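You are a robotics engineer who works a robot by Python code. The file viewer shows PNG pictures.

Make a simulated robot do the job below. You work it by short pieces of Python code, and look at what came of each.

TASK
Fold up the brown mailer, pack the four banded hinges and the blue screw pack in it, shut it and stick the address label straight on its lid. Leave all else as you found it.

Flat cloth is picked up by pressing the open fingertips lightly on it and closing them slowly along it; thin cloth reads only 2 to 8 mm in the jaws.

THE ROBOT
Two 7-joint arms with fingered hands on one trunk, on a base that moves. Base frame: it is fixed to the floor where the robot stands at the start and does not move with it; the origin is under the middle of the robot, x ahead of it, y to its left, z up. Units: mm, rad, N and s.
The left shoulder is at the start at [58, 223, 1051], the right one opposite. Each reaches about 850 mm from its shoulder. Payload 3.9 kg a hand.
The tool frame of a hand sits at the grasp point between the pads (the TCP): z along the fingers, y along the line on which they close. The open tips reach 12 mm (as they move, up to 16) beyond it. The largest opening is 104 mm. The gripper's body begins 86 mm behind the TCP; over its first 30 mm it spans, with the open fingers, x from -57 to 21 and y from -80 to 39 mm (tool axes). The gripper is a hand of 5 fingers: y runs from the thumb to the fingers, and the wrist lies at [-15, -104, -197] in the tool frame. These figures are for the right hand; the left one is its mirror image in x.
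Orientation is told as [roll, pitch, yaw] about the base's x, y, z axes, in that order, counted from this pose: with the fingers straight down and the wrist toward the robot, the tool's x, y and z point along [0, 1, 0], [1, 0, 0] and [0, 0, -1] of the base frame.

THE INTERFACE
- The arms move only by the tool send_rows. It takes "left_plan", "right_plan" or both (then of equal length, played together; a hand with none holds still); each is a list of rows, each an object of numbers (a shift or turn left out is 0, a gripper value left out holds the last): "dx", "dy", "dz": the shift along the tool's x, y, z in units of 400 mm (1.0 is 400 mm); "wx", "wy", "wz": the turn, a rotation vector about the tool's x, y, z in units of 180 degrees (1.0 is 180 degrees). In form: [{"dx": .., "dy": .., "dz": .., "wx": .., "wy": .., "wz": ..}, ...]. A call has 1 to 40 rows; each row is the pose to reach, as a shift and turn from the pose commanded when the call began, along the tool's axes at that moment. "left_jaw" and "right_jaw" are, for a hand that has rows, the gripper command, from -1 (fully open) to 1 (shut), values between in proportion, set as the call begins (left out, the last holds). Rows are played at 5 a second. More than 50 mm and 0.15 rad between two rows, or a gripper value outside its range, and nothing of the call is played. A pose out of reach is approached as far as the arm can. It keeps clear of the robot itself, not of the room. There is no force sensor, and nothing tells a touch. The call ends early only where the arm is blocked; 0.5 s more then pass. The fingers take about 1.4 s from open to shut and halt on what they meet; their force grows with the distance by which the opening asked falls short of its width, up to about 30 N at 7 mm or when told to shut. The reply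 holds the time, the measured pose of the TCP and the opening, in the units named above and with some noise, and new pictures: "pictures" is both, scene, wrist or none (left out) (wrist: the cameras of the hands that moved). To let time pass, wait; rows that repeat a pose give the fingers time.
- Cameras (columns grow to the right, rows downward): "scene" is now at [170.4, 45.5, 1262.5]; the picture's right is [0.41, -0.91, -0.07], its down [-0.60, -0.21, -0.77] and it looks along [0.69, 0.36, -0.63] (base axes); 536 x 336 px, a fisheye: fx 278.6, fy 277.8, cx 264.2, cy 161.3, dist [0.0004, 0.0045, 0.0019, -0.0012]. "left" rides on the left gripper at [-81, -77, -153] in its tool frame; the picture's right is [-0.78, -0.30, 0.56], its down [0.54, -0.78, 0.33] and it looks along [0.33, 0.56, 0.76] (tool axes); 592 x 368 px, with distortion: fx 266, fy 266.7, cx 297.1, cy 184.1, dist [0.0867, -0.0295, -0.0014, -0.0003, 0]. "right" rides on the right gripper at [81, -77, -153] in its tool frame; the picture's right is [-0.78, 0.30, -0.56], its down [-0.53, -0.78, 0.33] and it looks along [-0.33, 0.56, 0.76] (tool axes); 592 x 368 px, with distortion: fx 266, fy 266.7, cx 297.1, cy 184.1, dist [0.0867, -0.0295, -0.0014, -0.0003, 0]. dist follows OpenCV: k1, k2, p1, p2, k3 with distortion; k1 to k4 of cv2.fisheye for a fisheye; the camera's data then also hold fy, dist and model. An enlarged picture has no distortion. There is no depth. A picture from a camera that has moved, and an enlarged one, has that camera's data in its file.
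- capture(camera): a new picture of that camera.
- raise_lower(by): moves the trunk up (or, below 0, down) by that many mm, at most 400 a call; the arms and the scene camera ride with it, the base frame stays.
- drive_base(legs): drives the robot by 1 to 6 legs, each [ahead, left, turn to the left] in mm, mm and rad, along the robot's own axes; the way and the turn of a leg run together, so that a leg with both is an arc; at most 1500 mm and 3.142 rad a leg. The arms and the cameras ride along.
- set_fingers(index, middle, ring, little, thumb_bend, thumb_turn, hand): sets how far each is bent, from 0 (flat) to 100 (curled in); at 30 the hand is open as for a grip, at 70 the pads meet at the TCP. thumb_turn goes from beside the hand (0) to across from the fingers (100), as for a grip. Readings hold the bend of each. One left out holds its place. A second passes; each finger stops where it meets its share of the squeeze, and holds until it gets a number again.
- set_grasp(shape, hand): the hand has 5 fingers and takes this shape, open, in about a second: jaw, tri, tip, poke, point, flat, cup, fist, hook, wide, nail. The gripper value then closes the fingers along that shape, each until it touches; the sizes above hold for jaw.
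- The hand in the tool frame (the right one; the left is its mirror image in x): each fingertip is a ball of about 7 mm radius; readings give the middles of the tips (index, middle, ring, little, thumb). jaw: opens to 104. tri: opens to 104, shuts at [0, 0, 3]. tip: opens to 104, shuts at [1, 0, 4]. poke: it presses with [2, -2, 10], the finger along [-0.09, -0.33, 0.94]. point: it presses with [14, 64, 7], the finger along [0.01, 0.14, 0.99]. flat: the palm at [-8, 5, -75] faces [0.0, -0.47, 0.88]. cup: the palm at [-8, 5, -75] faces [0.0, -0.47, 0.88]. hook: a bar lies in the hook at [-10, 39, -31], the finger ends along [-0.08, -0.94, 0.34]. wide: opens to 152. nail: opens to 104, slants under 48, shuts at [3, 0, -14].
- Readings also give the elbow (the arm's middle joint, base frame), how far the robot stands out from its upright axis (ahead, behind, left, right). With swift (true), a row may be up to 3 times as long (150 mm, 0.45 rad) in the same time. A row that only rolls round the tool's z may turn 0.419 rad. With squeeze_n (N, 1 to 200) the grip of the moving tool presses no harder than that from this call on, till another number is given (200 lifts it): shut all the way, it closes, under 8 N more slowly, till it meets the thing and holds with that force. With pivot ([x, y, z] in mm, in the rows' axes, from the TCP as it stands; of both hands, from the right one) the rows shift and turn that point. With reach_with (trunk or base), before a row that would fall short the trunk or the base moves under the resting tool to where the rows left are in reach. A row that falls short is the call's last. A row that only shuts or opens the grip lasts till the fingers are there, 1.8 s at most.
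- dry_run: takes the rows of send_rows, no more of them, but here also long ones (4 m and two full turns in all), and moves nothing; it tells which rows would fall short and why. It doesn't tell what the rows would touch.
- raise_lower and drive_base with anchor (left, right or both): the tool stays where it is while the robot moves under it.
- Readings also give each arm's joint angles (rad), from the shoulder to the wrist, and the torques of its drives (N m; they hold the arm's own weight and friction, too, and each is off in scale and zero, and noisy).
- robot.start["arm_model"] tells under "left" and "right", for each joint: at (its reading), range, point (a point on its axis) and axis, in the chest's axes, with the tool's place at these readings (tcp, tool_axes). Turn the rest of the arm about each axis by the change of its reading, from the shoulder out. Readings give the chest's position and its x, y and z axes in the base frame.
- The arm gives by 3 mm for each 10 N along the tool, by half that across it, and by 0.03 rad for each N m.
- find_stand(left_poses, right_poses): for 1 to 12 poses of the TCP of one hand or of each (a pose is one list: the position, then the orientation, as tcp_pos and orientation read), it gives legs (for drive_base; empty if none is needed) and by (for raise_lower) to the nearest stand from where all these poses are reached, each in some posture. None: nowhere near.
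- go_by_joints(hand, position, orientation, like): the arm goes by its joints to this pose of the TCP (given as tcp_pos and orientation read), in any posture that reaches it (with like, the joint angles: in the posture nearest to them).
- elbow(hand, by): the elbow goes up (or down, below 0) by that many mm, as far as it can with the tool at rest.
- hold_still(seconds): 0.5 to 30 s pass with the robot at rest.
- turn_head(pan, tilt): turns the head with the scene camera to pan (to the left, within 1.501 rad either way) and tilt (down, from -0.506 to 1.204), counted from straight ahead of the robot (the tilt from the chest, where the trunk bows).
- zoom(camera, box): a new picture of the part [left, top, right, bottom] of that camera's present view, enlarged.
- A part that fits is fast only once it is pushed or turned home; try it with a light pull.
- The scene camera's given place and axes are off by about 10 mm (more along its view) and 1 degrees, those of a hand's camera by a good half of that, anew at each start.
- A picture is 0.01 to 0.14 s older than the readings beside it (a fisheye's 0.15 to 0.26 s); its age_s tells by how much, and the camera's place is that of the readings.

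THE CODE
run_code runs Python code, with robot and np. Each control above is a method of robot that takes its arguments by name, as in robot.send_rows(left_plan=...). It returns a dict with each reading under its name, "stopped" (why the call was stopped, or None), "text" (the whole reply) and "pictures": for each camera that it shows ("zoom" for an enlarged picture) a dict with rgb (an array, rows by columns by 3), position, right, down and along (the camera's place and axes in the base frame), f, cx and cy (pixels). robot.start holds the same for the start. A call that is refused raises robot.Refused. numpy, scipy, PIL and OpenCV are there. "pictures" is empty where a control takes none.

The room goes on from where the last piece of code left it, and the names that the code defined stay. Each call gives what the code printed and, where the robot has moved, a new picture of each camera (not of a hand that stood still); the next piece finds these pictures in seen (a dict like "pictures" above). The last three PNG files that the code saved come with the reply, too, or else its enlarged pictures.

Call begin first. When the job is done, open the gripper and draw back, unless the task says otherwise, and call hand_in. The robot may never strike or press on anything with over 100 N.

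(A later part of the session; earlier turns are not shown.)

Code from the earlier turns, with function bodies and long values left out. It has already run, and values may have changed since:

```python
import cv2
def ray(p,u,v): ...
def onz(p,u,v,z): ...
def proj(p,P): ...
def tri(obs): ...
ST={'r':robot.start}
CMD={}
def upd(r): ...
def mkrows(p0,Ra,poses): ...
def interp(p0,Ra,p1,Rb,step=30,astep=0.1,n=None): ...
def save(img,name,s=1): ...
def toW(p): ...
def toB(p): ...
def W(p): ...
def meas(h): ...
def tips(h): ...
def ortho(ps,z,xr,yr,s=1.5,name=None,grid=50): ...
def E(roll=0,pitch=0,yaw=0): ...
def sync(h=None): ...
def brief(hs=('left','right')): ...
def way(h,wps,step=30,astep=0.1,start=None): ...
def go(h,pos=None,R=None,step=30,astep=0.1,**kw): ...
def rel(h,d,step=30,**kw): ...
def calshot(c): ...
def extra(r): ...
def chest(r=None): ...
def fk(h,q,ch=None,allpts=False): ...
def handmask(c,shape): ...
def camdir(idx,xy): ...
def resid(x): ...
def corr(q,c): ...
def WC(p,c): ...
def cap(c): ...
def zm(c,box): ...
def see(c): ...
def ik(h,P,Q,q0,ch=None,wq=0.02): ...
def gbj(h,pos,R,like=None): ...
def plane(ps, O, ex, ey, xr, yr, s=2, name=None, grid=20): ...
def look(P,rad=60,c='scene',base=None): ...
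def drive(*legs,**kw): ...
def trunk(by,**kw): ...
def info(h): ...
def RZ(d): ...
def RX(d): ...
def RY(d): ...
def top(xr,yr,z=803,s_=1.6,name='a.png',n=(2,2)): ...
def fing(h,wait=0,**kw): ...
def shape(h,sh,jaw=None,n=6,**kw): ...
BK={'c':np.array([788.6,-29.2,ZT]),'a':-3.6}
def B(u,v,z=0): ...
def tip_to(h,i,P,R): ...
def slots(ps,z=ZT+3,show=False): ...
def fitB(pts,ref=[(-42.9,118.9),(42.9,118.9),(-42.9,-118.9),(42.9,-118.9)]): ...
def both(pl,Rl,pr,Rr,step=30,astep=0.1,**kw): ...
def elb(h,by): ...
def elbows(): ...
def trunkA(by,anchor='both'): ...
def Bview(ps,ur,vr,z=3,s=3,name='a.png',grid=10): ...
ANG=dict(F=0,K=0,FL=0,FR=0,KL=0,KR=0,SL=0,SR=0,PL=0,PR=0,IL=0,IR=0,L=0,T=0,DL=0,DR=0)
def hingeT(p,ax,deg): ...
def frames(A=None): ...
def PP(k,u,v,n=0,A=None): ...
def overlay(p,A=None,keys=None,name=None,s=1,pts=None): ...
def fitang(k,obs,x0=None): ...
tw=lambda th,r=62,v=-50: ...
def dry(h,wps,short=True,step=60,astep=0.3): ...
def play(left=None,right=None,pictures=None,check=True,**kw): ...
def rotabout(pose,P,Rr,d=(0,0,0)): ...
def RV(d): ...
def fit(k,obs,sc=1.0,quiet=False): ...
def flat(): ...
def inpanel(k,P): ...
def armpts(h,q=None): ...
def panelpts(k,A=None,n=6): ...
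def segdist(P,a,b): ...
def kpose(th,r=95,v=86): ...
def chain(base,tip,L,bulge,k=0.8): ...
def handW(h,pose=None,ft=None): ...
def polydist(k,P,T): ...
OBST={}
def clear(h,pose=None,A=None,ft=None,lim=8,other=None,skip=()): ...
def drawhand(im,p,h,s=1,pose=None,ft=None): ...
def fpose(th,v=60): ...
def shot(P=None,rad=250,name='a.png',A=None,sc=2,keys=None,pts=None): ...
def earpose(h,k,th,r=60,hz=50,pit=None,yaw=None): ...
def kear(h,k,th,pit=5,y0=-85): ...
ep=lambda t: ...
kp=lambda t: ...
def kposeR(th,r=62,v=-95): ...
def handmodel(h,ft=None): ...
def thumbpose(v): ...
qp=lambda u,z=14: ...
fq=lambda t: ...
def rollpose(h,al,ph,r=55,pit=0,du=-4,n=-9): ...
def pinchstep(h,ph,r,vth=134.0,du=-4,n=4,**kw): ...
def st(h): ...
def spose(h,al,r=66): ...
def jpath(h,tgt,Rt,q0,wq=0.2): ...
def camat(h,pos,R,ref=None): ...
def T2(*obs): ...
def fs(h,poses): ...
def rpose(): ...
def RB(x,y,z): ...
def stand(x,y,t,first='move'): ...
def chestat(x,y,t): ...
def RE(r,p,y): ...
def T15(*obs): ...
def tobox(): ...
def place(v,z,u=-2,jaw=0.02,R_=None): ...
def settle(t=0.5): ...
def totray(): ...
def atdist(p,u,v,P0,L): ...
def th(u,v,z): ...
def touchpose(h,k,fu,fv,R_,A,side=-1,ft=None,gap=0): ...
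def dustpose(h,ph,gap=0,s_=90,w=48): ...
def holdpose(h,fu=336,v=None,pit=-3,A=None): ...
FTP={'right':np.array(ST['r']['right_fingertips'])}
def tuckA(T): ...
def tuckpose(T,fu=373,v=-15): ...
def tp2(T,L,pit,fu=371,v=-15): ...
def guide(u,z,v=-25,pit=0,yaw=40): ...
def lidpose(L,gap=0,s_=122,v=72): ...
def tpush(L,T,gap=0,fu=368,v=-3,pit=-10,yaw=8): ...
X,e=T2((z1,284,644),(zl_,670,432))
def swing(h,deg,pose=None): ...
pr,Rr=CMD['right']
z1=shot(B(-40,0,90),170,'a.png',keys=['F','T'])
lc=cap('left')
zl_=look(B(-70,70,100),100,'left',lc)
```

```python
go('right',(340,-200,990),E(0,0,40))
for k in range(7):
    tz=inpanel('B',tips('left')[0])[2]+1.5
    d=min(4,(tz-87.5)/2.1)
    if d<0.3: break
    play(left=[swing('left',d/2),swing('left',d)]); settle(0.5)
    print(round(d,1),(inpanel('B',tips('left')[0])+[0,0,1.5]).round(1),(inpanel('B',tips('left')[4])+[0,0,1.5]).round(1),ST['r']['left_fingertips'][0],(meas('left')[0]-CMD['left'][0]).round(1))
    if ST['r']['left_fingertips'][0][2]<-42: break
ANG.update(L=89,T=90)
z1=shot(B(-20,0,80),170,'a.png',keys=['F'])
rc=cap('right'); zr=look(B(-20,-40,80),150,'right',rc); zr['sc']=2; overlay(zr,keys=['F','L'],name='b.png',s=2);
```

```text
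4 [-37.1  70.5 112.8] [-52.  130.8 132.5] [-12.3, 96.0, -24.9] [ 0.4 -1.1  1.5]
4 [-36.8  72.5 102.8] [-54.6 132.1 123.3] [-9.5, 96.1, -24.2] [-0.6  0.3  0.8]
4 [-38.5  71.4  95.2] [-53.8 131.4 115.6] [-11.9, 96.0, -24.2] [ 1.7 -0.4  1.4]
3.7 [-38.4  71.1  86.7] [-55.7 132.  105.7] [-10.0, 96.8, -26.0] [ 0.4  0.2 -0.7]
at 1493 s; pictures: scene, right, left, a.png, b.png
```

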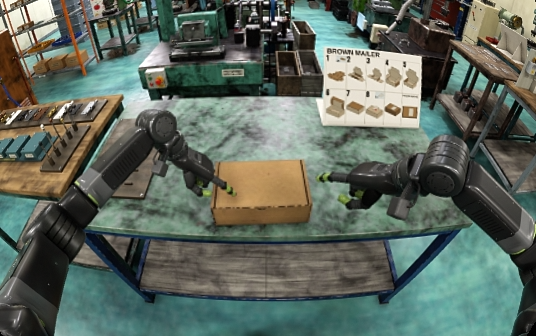

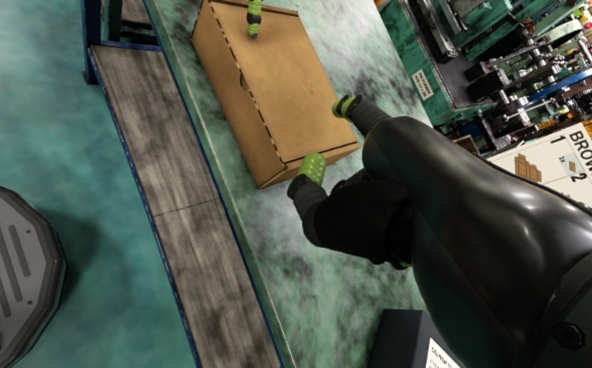

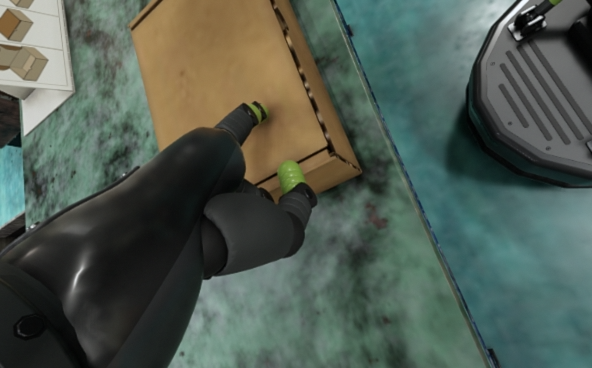

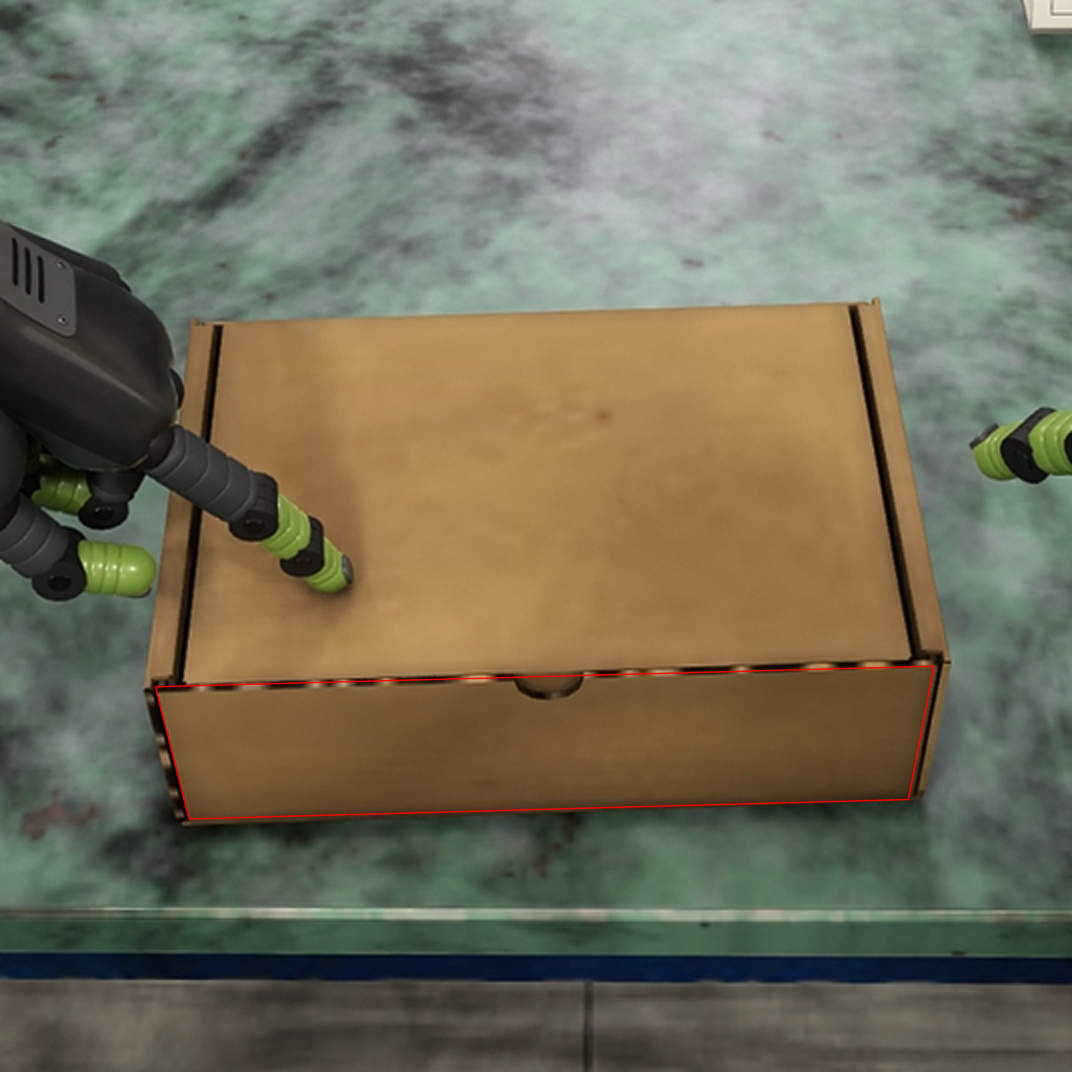

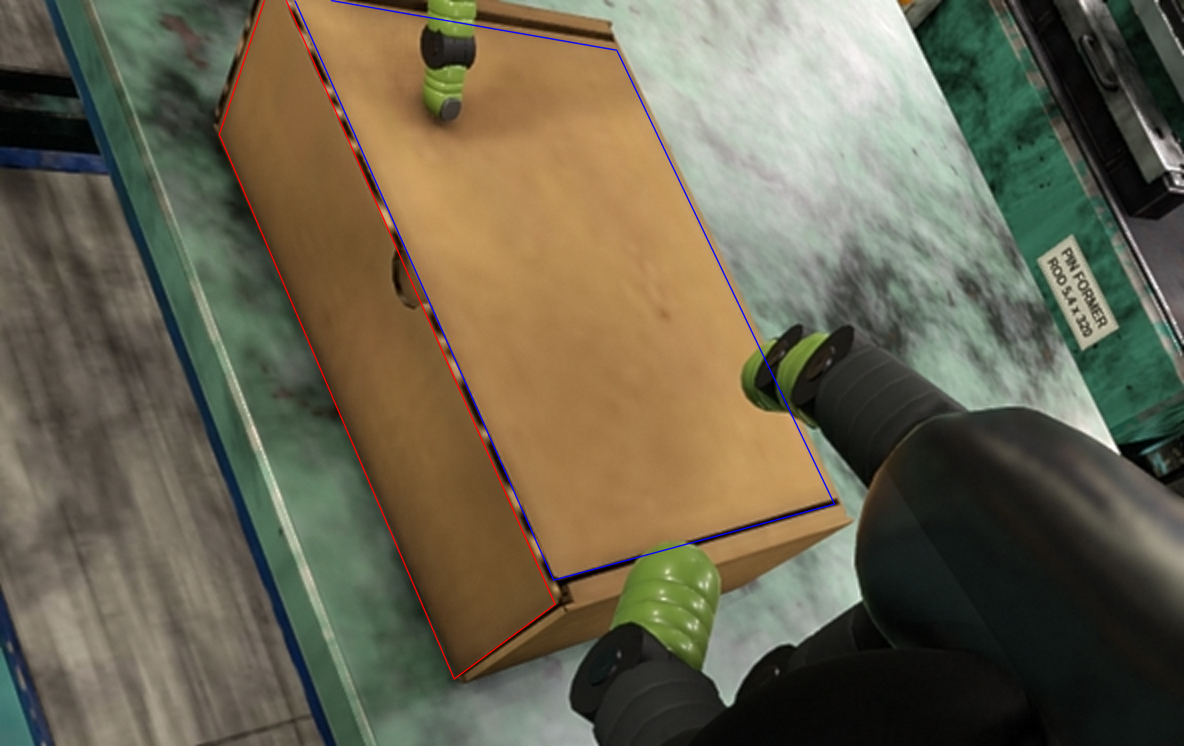

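```python
for k in range(2):
    rel('left',[0,0,-2]); settle(0.6); print((inpanel('B',tips('left')[0])+[0,0,1.5]).round(1),ST['r']['left_fingertips'][0],(meas('left')[0]-CMD['left'][0]).round(1))
rel('left',[0,0,25],step=6); go('left',(360,230,990),E(0,5,-55)); settle(0.5)
rc=cap('right'); zr=look(B(-60,-40,80),90,'right',rc); save(zr['rgb'],'a.png',1.6)
settle(10)
rc=cap('right'); zr=look(B(-60,-40,80),90,'right',rc); save(zr['rgb'],'b.png',1.6)
```

```text
[-41.4  72.7  83.5] [-12.6, 95.7, -23.6] [ 0.3  0.5 -0.2]
[-42.   67.   83.3] [-13.5, 99.9, -29.7] [-0.6  0.6 -2.7]
at 1510 s; pictures: scene, left, a.png, b.png
```

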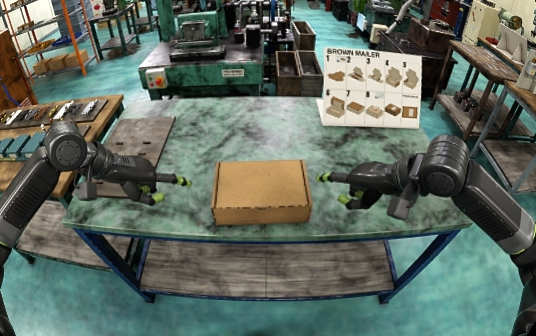

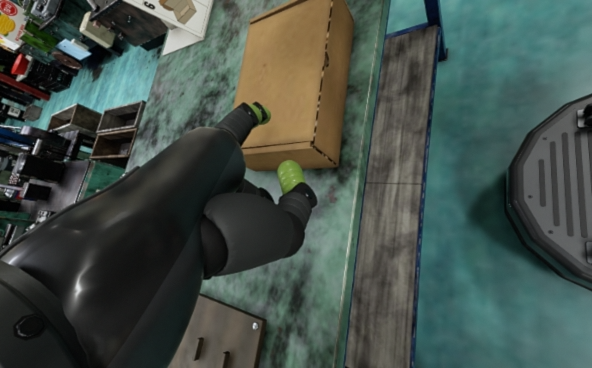

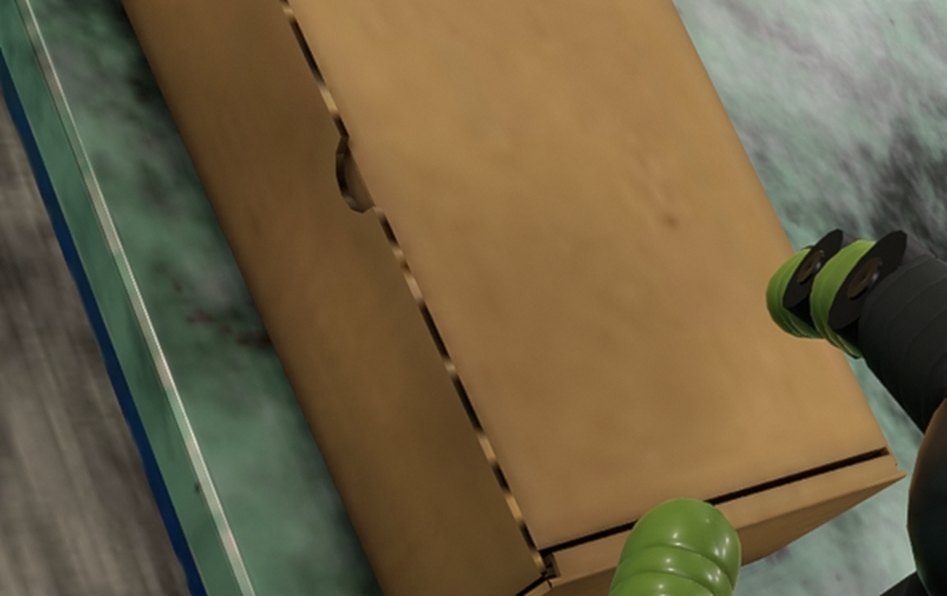

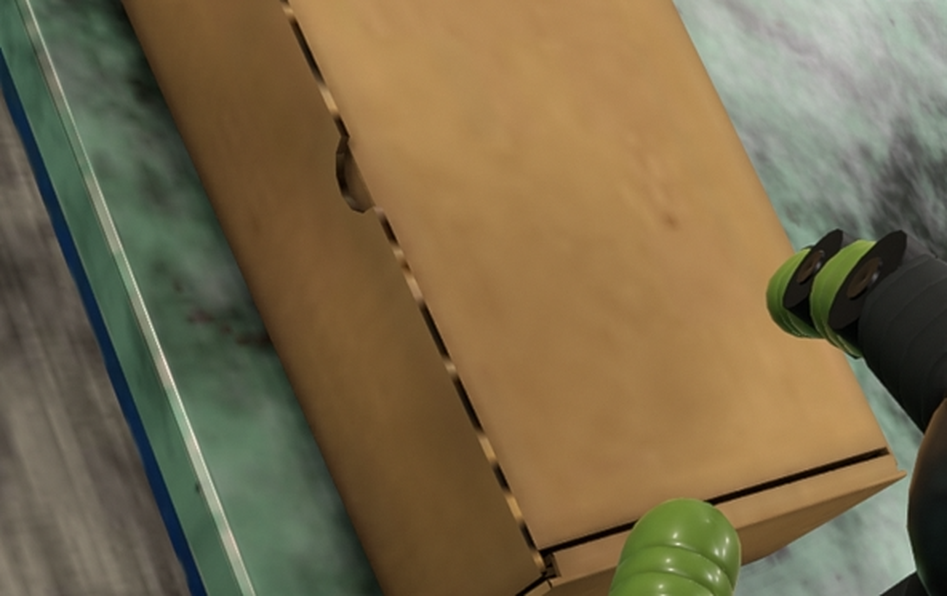

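```python
both(RB(330,280,1000),RE(0,0,-50),RB(330,-300,1020),RE(0,0,50))
shape('right','jaw',0.2); shape('left','jaw',0.2)
stand(-40,-430,0); upd(robot.turn_head(pan=-0.1,tilt=0.85)); settle(0.6); brief()
s=cap('scene'); zd1=look((530,-470,860),110,'scene',s); zd1['sc']=2; save(zd1['rgb'],'a.png',2)
rc=cap('right'); zd2=look((530,-470,860),110,'right',rc); zd2['sc']=2; save(zd2['rgb'],'b.png',2)
```

```text
right jaw [54.0, 54.0, 54.0, 54.0, 54.0, 100.0] [[6.0, 27.2, 3.4], [-11.3, 27.9, 3.4], [-26.9, 29.7, -0.4], [-43.5, 29.6, -11.9], [0.4, -28.7, 2.5]] 41.0
left jaw [54.0, 54.0, 54.0, 54.0, 53.0, 100.0] [[-6.5, 27.8, 3.6], [10.9, 27.9, 4.4], [27.4, 28.3, 0.2], [43.1, 31.2, -12.5], [0.5, -29.0, 2.1]] 42.8
robot at [ -41.987 -422.51 ] -0.0020000000000000018
left: p=[ 291.2 -143.   999.9] ori=[  0.1   0.  -50.1] err=[-0.1  0.1  0. ] aerr=[0. 0. 0.] w=42.8 bend=[54.0, 54.0, 54.0, 54.0, 53.0, 100.0]
right: p=[ 288.4 -723.9 1021.7] ori=[-0.3  0.1 50. ] err=[-0.1  0.1  0. ] aerr=[0. 0. 0.] w=41.0 bend=[54.0, 54.0, 54.0, 54.0, 54.0, 100.0]
at 1529 s; pictures: scene, right, left, a.png, b.png
```

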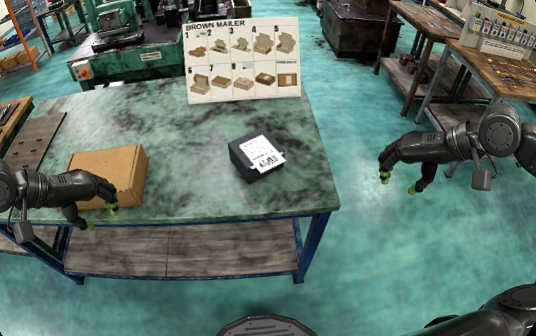

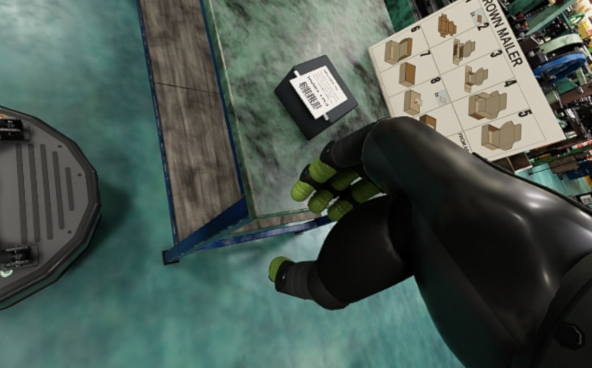

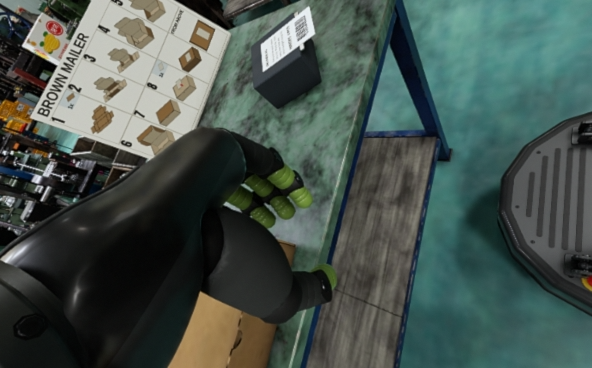

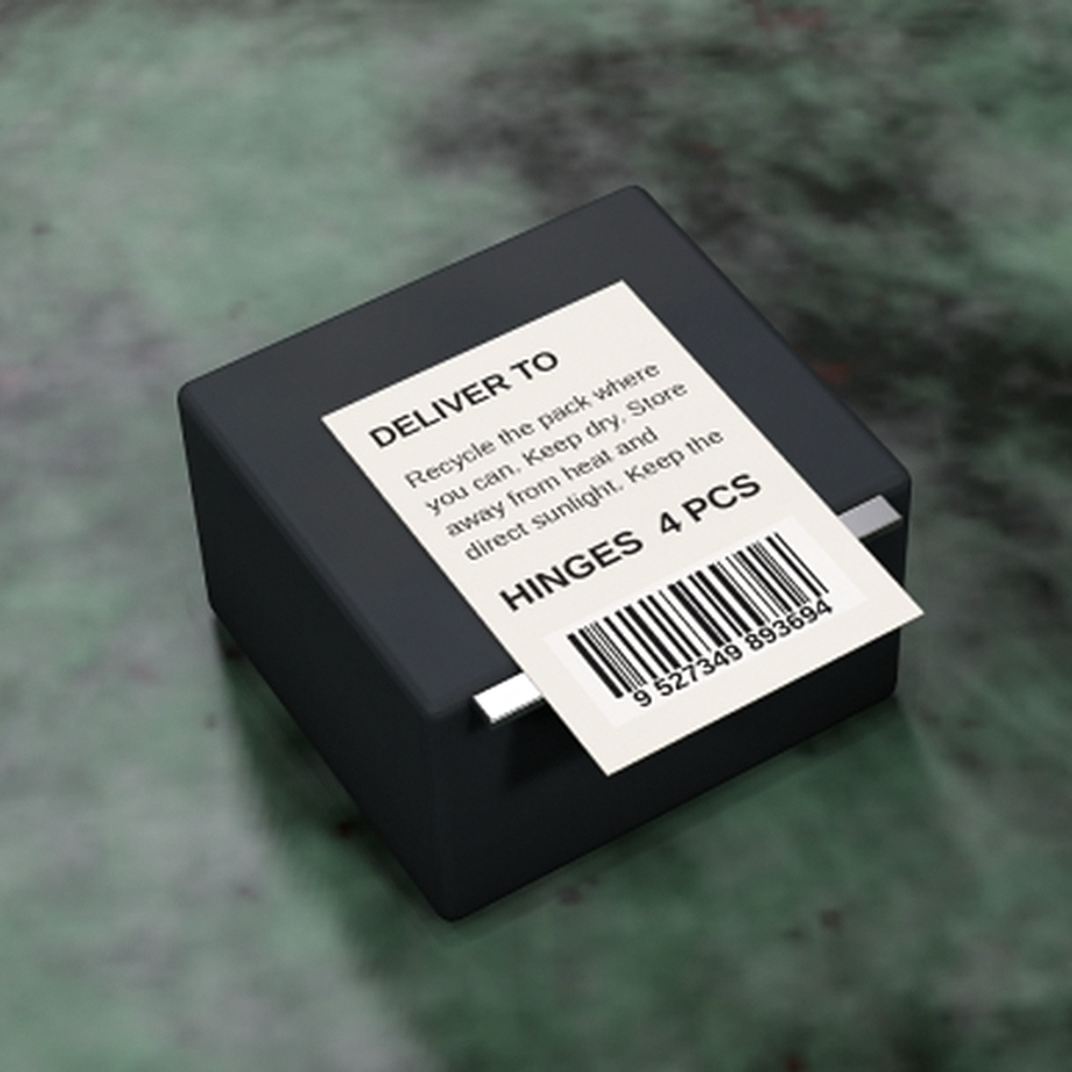

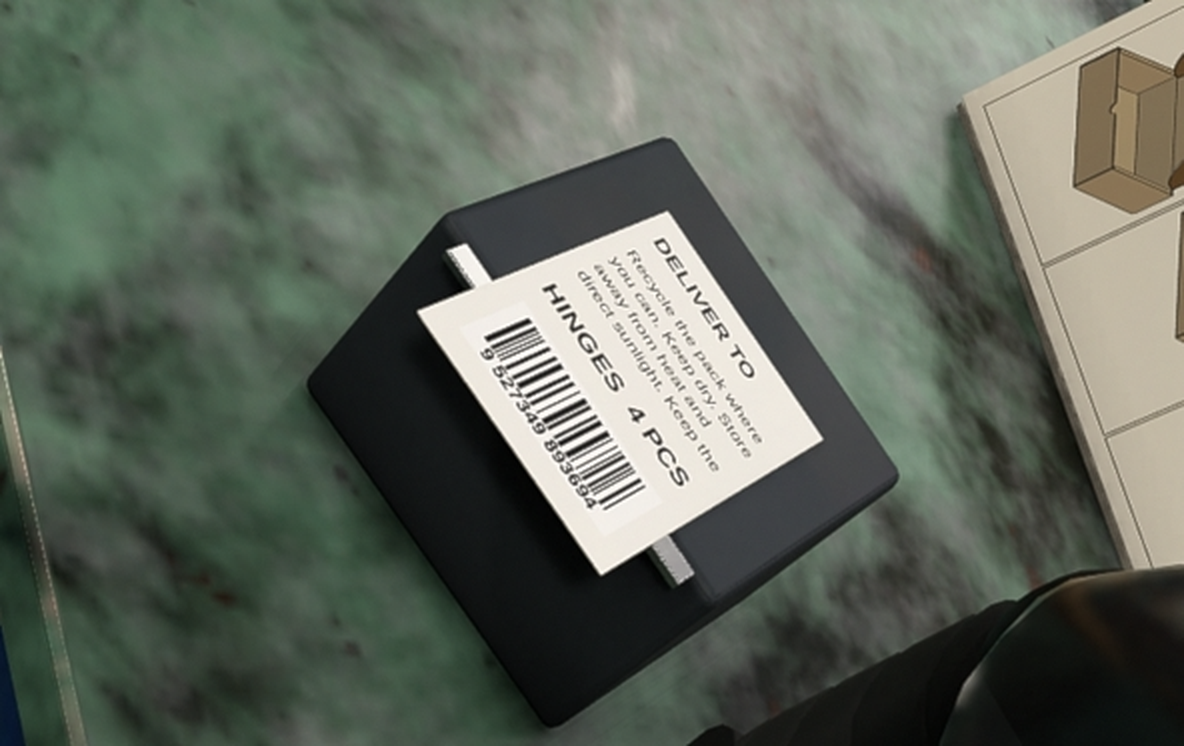

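```python
lc=cap('left'); zd3=look((510,-470,860),90,'left',lc); zd3['sc']=2; save(zd3['rgb'],'a.png',2)
LB=[]
for nm,a,b in (('farL',(321,416),(669,211)),('farR',(623,281),(823,438)),('nearR',(925,614),(602,575)),('nearL',(609,776),(417,312)),('barL',(492,722),(447,253)),('barR',(902,519),(678,586)),('barLb',(473,696),(467,244)),('blockFL',(180,392),(668,138)),('blockNLbot',(450,921),(308,384)),('blockNRbot',(895,697),(552,726))):
    X,e=T2((zd1,*a),(zd2,*b)); print(nm,X.round(1),e); LB.append(X)
LB=np.array(LB); print([np.linalg.norm(LB[i]-LB[(i+1)%4]).round(1) for i in range(4)])
```

```text
farL [ 559.4 -425.7  875.7] [0.5, 0.5]
farR [ 591.4 -493.8  876.3] [0.6, 0.6]
nearR [ 490.4 -543.9  875.5] [0.7, 0.7]
nearL [ 457.  -476.   875.3] [0.5, 0.5]
barL [ 474.5 -454.6  873.3] [0.3, 0.3]
barR [ 517.8 -543.7  873.5] [0.6, 0.6]
barLb [ 481.  -451.4  874.3] [0.5, 0.5]
blockFL [ 573.  -396.1  872.9] [0.6, 0.6]
blockNLbot [ 478.3 -443.   802.2] [0.8, 0.8]
blockNRbot [ 528.1 -547.3  803.1] [1.9, 1.9]
[np.float64(75.2), np.float64(112.8), np.float64(75.6), np.float64(114.0)]
at 1529 s; pictures: a.png
```

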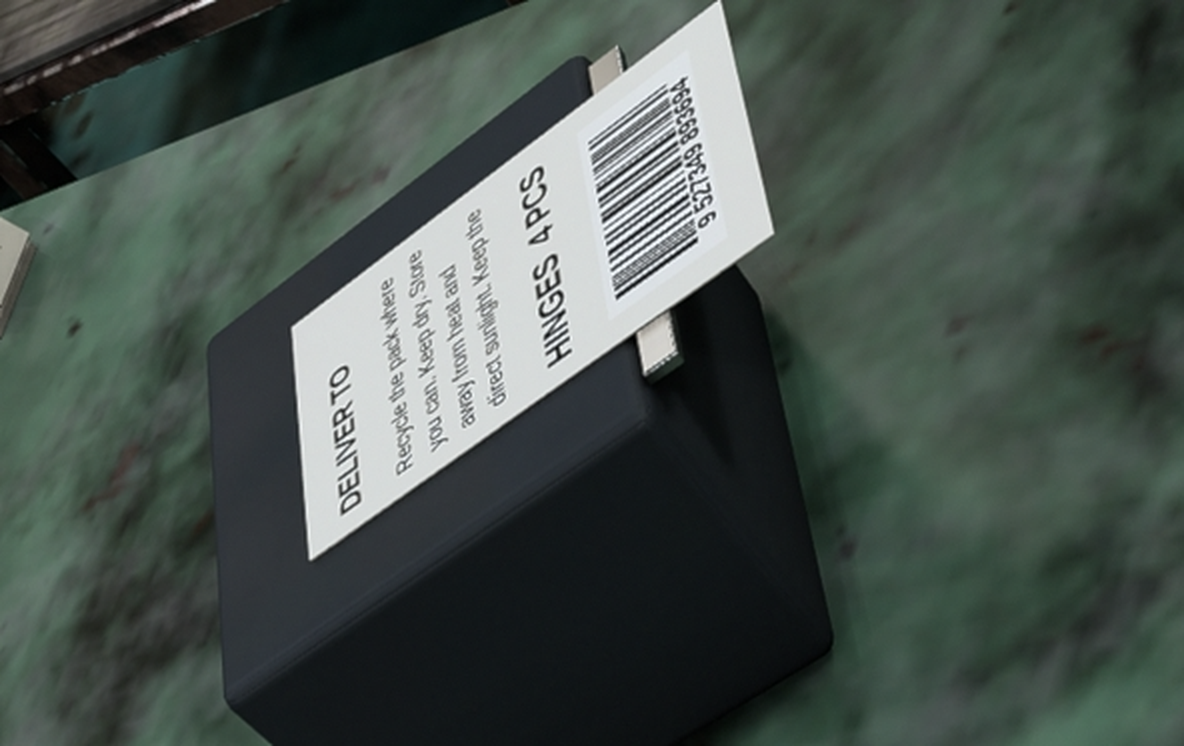

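```python
shape('right','tri',1.0,squeeze_n=30); settle(0.8); FTRI_C=np.array(ST['r']['right_fingertips']); print(FTRI_C,ST['r']['right_width'])
shape('right','tri',0.55); settle(0.5); FTRI_O=np.array(ST['r']['right_fingertips'])
LN=(LB[2]+LB[3])/2; LF=(LB[0]+LB[1])/2; LD=(LF-LN); LD[2]=0; LD/=np.linalg.norm(LD); LYAW=np.degrees(np.arctan2(LD[1],LD[0])); print(LN,LYAW)
OBST_disp=OBST.pop('disp')
def labgrip(depth=12,pit=-81,dz=0):
    R_=E(0,pit,LYAW); return LN+LD*depth+[0,0,dz]-R_@np.array([0,0,3.]),R_
for pit in (-78,-81,-84): print(pit,clear('right',labgrip(12,pit),ft=FTRI_O,lim=20))
qs=[1.06,0.33,-1.81,1.69,-1.0,-1.65,1.87]
for sp in [(-80,-560,0),(-120,-520,0),(-120,-450,0),(-100,-600,0.2)]:
  for dz in (0,-120,-200):
    c,C=chestat(*sp); ch=(c+[0,0,dz],C)
    for nm,qq in (('a',qs),('b',[0.3,0.6,-0.7,1.8,-0.8,-1.0,1.0])):
        q,e1,e2=ik('right',*labgrip(),qq,ch); print(sp,dz,nm,q.round(2),round(e1),fk('right',q,ch,True)[2][[3,5]].round().tolist())
```

```text
right tri [71.0, 73.0, 100.0, 100.0, 75.0, 100.0] [[11.0, -0.6, 3.7], [-9.0, -1.9, 1.2], [-24.7, -4.4, -65.1], [-37.0, -5.4, -70.4], [2.6, 3.2, -0.1]] 0.1
[[  7.6   1.2   2.8]
 [ -9.8  -6.3  -1.9]
 [-24.8  -3.1 -64.8]
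 [-37.   -5.4 -70.4]
 [  0.6   4.5  -1.2]] 0.1
right tri [61.0, 61.0, 95.0, 96.0, 61.0, 100.0] [[7.2, 19.0, 3.5], [-8.6, 19.6, 3.4], [-25.0, -7.3, -55.2], [-36.5, -7.7, -61.9], [-0.8, -19.7, 3.3]] 23.5
[ 473.699 -509.939  875.387] 26.257776172833967
-78 [('table', 'flange', 17)]
-81 [('table', 'flange', 10)]
-84 [('table', 'flange', 2)]
(-80, -560, 0) 0 a [ 0.93  0.06 -2.07  0.86 -1.29 -1.4   2.7 ] 0 [[186.0, -790.0, 1022.0], [299.0, -613.0, 804.0]]
(-80, -560, 0) 0 b [ 0.62  0.1  -1.32  0.86 -2.01 -1.07  2.73] 0 [[123.0, -801.0, 962.0], [299.0, -613.0, 804.0]]
(-80, -560, 0) -120 a [ 1.14  0.27 -1.96  1.39 -1.19 -1.32  2.4 ] 0 [[218.0, -856.0, 965.0], [299.0, -613.0, 804.0]]
(-80, -560, 0) -120 b [ 0.66  0.27 -1.22  1.39 -1.75 -0.82  2.34] 0 [[130.0, -859.0, 857.0], [299.0, -613.0, 804.0]]
(-80, -560, 0) -200 a [ 1.24  0.35 -1.86  1.61 -1.09 -1.23  2.24] 0 [[226.0, -883.0, 920.0], [299.0, -613.0, 804.0]]
(-80, -560, 0) -200 b [ 0.67  0.3  -1.09  1.61 -1.52 -0.67  2.05] 0 [[135.0, -867.0, 784.0], [299.0, -613.0, 804.0]]
(-120, -520, 0) 0 a [ 0.94  0.08 -2.07  0.71 -1.32 -1.35  2.87] 0 [[149.0, -755.0, 1025.0], [299.0, -613.0, 804.0]]
(-120, -520, 0) 0 b [ 0.75  0.12 -1.5   0.71 -1.86 -1.14  2.87] 0 [[114.0, -766.0, 988.0], [299.0, -613.0, 804.0]]
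(-120, -520, 0) -120 a [ 1.17  0.31 -1.98  1.29 -1.22 -1.26  2.55] 0 [[180.0, -831.0, 976.0], [299.0, -613.0, 804.0]]
(-120, -520, 0) -120 b [ 0.73  0.33 -1.23  1.29 -1.78 -0.81  2.52] 0 [[107.0, -835.0, 876.0], [299.0, -613.0, 804.0]]
(-120, -520, 0) -200 a [ 1.24  0.42 -1.81  1.52 -1.16 -1.12  2.38] 0 [[179.0, -865.0, 922.0], [299.0, -613.0, 804.0]]
(-120, -520, 0) -200 b [ 0.71  0.35 -1.03  1.52 -1.63 -0.59  2.26] 0 [[102.0, -843.0, 795.0], [299.0, -613.0, 804.0]]
(-120, -450, 0) 0 a [ 0.97  0.24 -2.1   0.83 -1.34 -1.39  2.92] 0 [[150.0, -738.0, 1036.0], [299.0, -613.0, 804.0]]
(-120, -450, 0) 0 b [ 0.73  0.29 -1.47  0.83 -1.91 -1.14  2.93] 0 [[105.0, -752.0, 990.0], [299.0, -613.0, 804.0]]
(-120, -450, 0) -120 a [ 1.24  0.46 -2.07  1.37 -1.25 -1.31  2.66] 0 [[172.0, -807.0, 998.0], [299.0, -613.0, 804.0]]
(-120, -450, 0) -120 b [ 0.63  0.45 -1.05  1.37 -1.97 -0.72  2.68] 0 [[75.0, -806.0, 868.0], [299.0, -613.0, 804.0]]
(-120, -450, 0) -200 a [ 1.32  0.58 -1.92  1.59 -1.2  -1.15  2.51] 0 [[164.0, -842.0, 948.0], [299.0, -613.0, 804.0]]
(-120, -450, 0) -200 b [ 0.6   0.46 -0.85  1.59 -1.81 -0.48  2.45] 0 [[70.0, -810.0, 787.0], [299.0, -613.0, 804.0]]
(-100, -600, 0.2) 0 a [ 0.91  0.16 -2.    0.9  -1.22 -1.45  2.62] 0 [[210.0, -804.0, 1021.0], [299.0, -613.0, 804.0]]
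(-100, -600, 0.2) 0 b [ 0.57  0.17 -1.19  0.9  -1.97 -1.08  2.63] 0 [[141.0, -821.0, 957.0], [299.0, -613.0, 804.0]]
(-100, -600, 0.2) -120 a [ 1.12  0.37 -1.91  1.42 -1.14 -1.38  2.32] 0 [[247.0, -865.0, 963.0], [299.0, -613.0, 804.0]]
(-100, -600, 0.2) -120 b [ 0.6   0.34 -1.1   1.42 -1.69 -0.86  2.23] 0 [[154.0, -874.0, 852.0], [299.0, -613.0, 804.0]]
(-100, -600, 0.2) -200 a [ 1.23  0.46 -1.83  1.64 -1.04 -1.32  2.17] 0 [[258.0, -890.0, 919.0], [299.0, -613.0, 804.0]]
(-100, -600, 0.2) -200 b [ 0.62  0.36 -0.98  1.64 -1.47 -0.74  1.95] 0 [[161.0, -881.0, 779.0], [299.0, -613.0, 804.0]]
at 1542 s; pictures: scene, right
```

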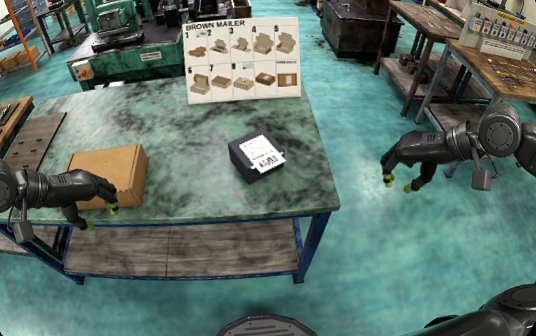

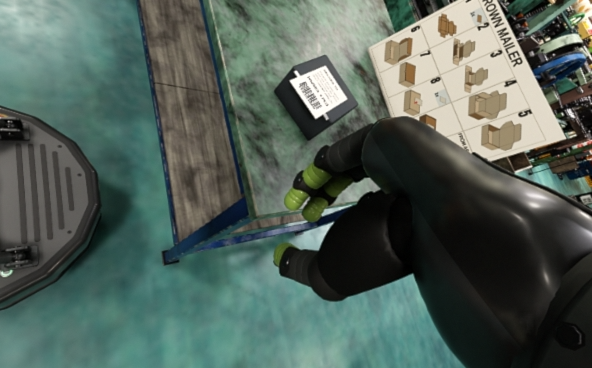

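```python
upd(robot.turn_head(pan=-1.35,tilt=0.75)); settle(0.6); p=cap('scene'); save(p['rgb'],'a.png',2)
upd(robot.turn_head(pan=0.1,tilt=0.85))
```

```text
at 1547 s; pictures: scene, a.png
```

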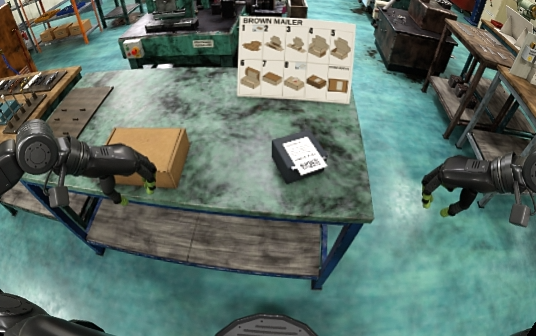

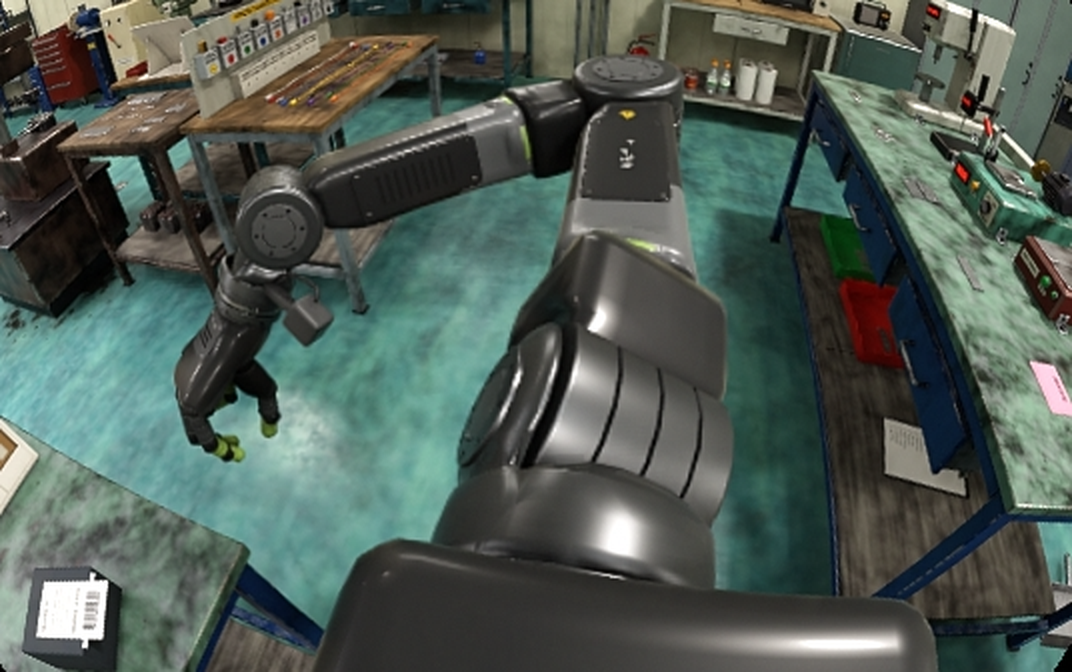

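```python
for u,v,z in ((775,242,0),(1010,510,850),(835,590,150),(360,312,0)): print(onz(p,u/2,v/2,z).round())
print(ST['r']['right_joint angles']); elbows()
wps=[((380,-640,1040),E(0,-10,30))]
print(dry('right',wps))
play(right=way('right',wps)); print(ST['r']['right_joint angles']); elbows()
```

```text
[ -763. -2735.     0.]
[-666. -866.  850.]
[ -716. -1016.   150.]
[  925. -1884.     0.]
[0.492, 1.644, -0.557, 2.248, 1.758, -0.848, -0.311]
elbows [  -6.  128. 1229.] [ -21. -976. 1249.]
[3] every row is in reach
[0.682, 1.114, -0.569, 2.26, 1.066, -1.152, 0.415]
elbows [  -6.  128. 1229.] [  79. -935. 1118.]
at 1549 s; pictures: scene, right
```

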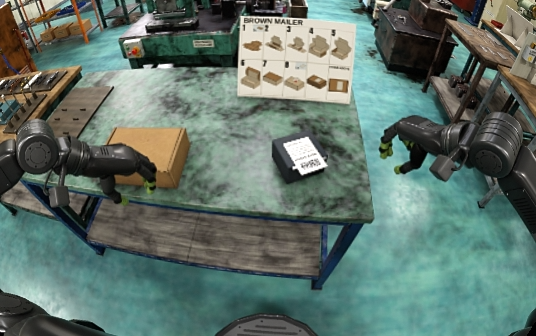

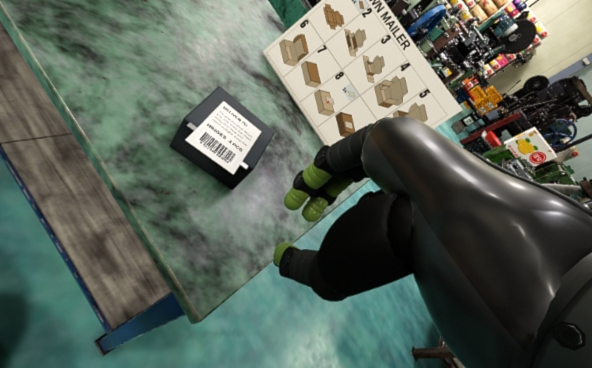

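```python
go('left',RB(420,200,1090),RE(0,0,-55)); print(ST['r']['left_joint angles'])
stand(-90,-560,0); trunk(-120); brief(); elbows()
g0=labgrip(-50,-81,10)
wps=[((410,-580,985),E(0,-40,22)),((425,-535,940),E(0,-78,26)),g0]
print(dry('right',wps+[labgrip()]))
for w in way('right',wps,step=40): 
    c=clear('right',w,lim=12)
    if c: print(w[0].round(),c)
```

```text
[0.986, 0.934, -0.595, 2.012, 1.491, -1.496, -0.079]
robot at [ -89.357 -559.861] -0.006000000000000005
chest [ -87.466 -560.858 1109.1  ] [-223.0, 168.0]
left: p=[ 329.4 -359.2  970.1] ori=[ -0.1   0.4 -55.2] err=[0. 0. 0.] aerr=[0. 0. 0.] w=42.8 bend=[54.0, 54.0, 54.0, 54.0, 53.0, 100.0]
right: p=[ 331.9 -775.8  919.4] ori=[ -0.1 -10.   29.9] err=[0. 0. 0.] aerr=[0. 0. 0.] w=23.5 bend=[61.0, 61.0, 95.0, 96.0, 61.0, 100.0]
elbows [116. -77. 998.] [   40. -1077.   995.]
[10] every row is in reach
at 1557 s; pictures: scene, right, left
```

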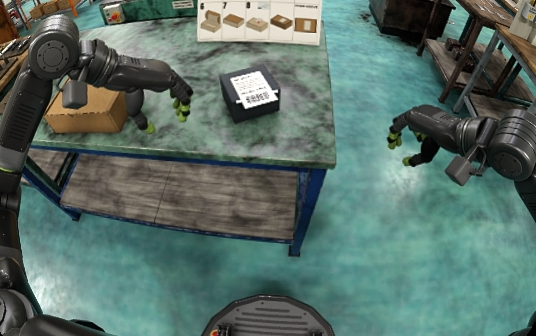

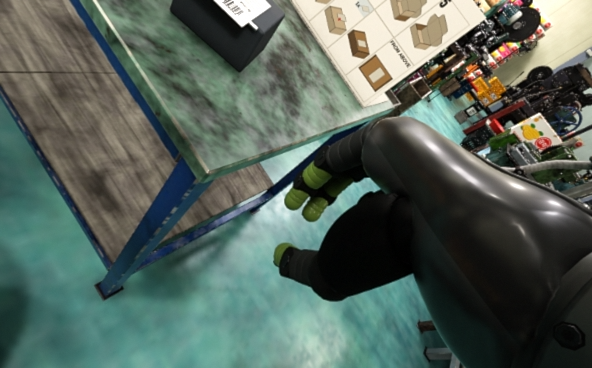

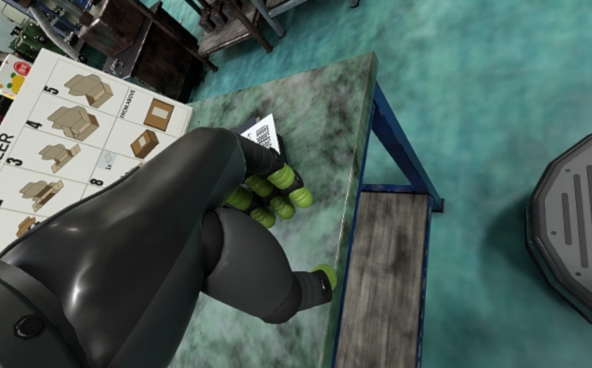

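```python
OBST['disp']=OBST_disp
best=None
for pos,R_ in [((480,-300,900),E(0,-20,-50)),((500,-300,900),E(0,-20,-65)),((470,-290,880),E(0,-30,-60)),((520,-290,900),E(0,-25,-70))]:
    c=camat('left',pos,R_); print(pos,c['position'].round(),proj(c,[LN,LF]).round().tolist(),clear('left',(np.array(pos,float),R_),lim=30),dry('left',[(pos,R_)])[:50])
OBST.pop('disp')
```

```text
(480, -300, 900) [ 346. -256. 1016.] [[412.0, 59.0], [318.0, 119.0]] [] [3] every row is in reach
(500, -300, 900) [ 382. -223. 1016.] [[380.0, 73.0], [299.0, 137.0]] [] [4] every row is in reach
(470, -290, 880) [ 336. -208.  973.] [[378.0, 83.0], [302.0, 140.0]] [] [4] every row is in reach
(520, -290, 900) [ 405. -194. 1005.] [[389.0, 78.0], [311.0, 143.0]] [] [4] every row is in reach
at 1557 s; pictures: scene
```

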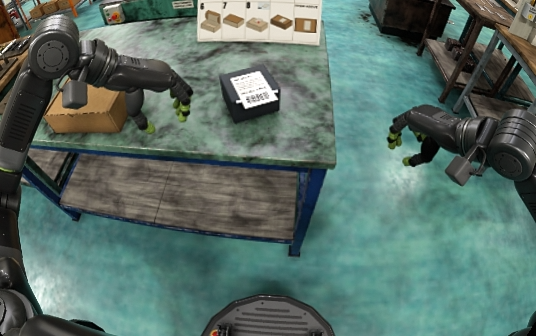

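```python
go('left',(480,-300,900),E(0,-20,-50)); elbows()
play(right=way('right',wps[:2])); settle(0.5); print(ST['r']['right_joint angles']); elbows()
go('right',*labgrip(-35,-81,0),step=12,right_jaw=0.45); settle(0.8); brief(); print(ST['r']['right_joint angles'],tips('right')[[0,1,4]].round(1)); elbows()
def labviews(P,rad=80,pts=None):
    out=[]
    for c,nm in (('scene','a.png'),('left','b.png'),('right','c.png')):
        b=cap(c); uv=proj(b,P)[0]; H,Wd=b['rgb'].shape[:2]
        if not(0<uv[0]<Wd and 0<uv[1]<H): out.append(None); continue
        z=look(P,rad*(1.15 if c=='scene' else 1),c,b); z['sc']=1.5; im=cv2.resize(np.ascontiguousarray(z['rgb']),None,fx=1.5,fy=1.5,interpolation=cv2.INTER_CUBIC)
        for Q in (pts if pts is not None else []):
            uv=(proj(z,Q)[0]+0.5)*1.5-0.5; cv2.drawMarker(im,(int(uv[0]),int(uv[1])),(255,0,255),0,9,1)
        save(im,nm); out.append(z)
    return out
V=labviews(LN+LD*20,90,list(LB[:6]))
```

```text
elbows [108. -98. 947.] [   43. -1081.   995.]
[0.108, -0.101, -0.391, 1.934, -1.302, 0.101, 1.246]
elbows [106. -99. 948.] [ -31. -746.  779.]
left: p=[ 481.  -301.9  901.5] ori=[ -0.1 -20.3 -49.8] err=[ 1.  -1.9  1.5] aerr=[-0.3 -0.1  0.2] w=42.8 bend=[54.0, 54.0, 54.0, 54.0, 53.0, 100.0]
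right: p=[ 440.  -526.3  878.4] ori=[  0.5 -80.8  25.9] err=[0.4 0.4 2.5] aerr=[-0.   0.2  0.1] w=29.1 bend=[59.0, 59.0, 95.0, 96.0, 59.0, 100.0]
[0.286, 0.178, -0.707, 1.672, 0.822, 0.438, -0.642] [[ 443.1 -516.   899.8]
 [ 450.3 -531.3  898.5]
 [ 440.1 -526.4  855.8]]
elbows [106. -99. 948.] [  26. -830.  786.]
at 1569 s; pictures: scene, right, left, a.png, b.png, c.png
```

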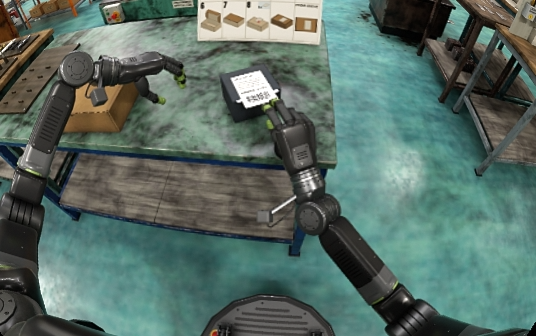

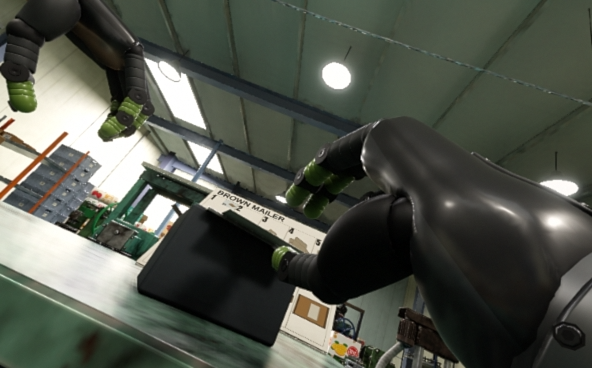

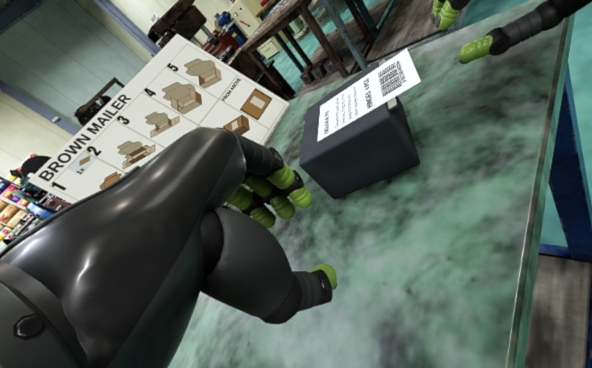

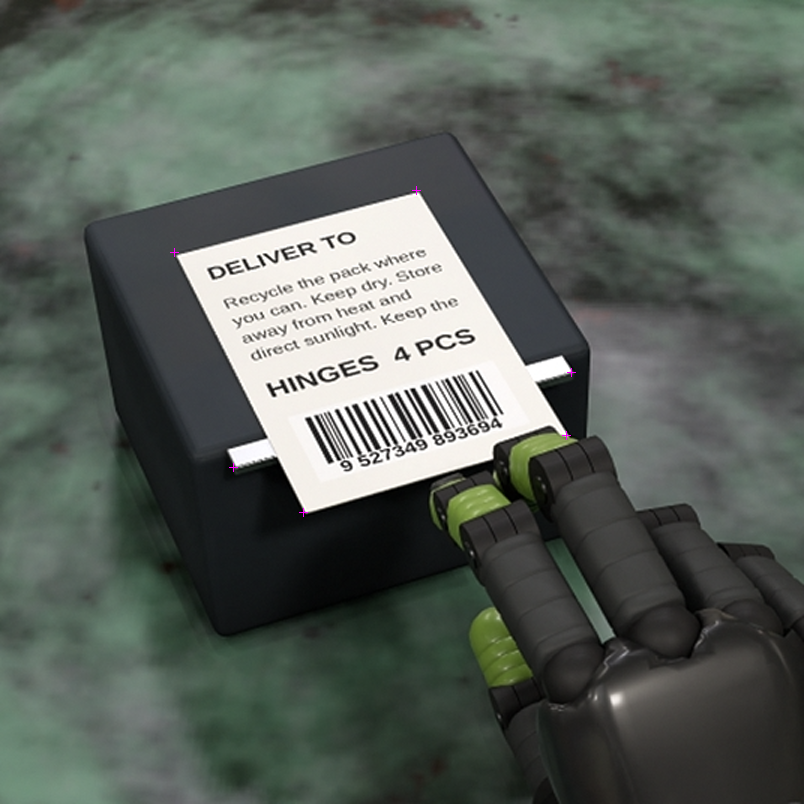

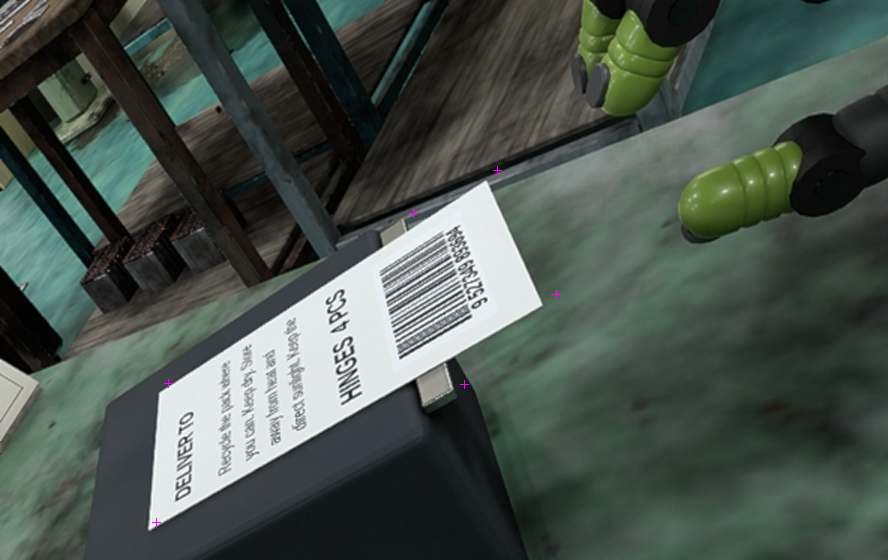

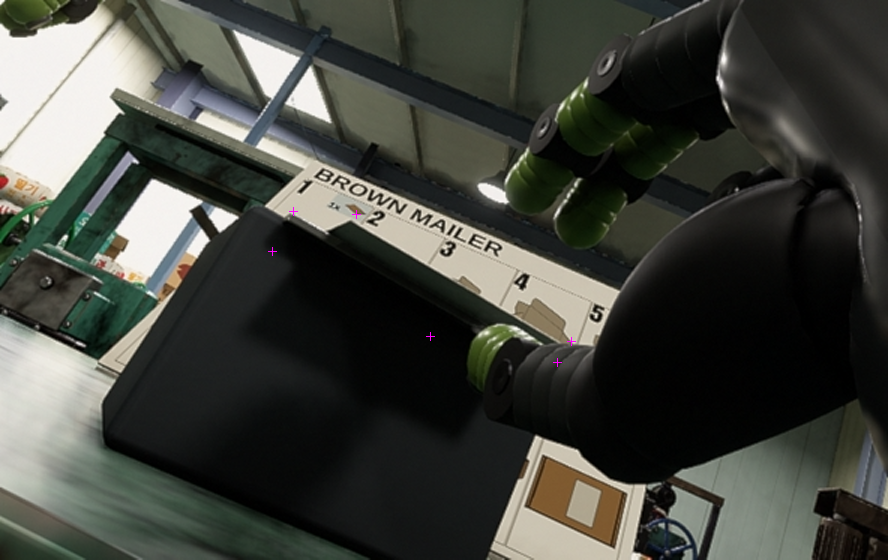

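```python
go('right',*labgrip(12,-81,-2.5),step=8); settle(0.8); brief(['right']); print(tips('right')[[0,1,4]].round(1),[(t-LN)@LD for t in tips('right')[[0,1,4]]]); elbows()
V=labviews(LN+LD*20,70,list(LB[:6]))
```

```text
right: p=[ 481.8 -506.1  875. ] ori=[  0.5 -80.7  25.8] err=[-0.  -0.1  1.6] aerr=[-0.   0.3  0. ] w=29.1 bend=[59.0, 59.0, 95.0, 96.0, 59.0, 100.0]
[[ 484.9 -495.7  896.4]
 [ 492.1 -511.   895.1]
 [ 481.8 -506.1  852.4]] [np.float64(16.31699636875134), np.float64(16.018993835451134), np.float64(8.939964002695218)]
elbows [106. -99. 948.] [  65. -808.  797.]
at 1571 s; pictures: scene, right, a.png, b.png, c.png
```

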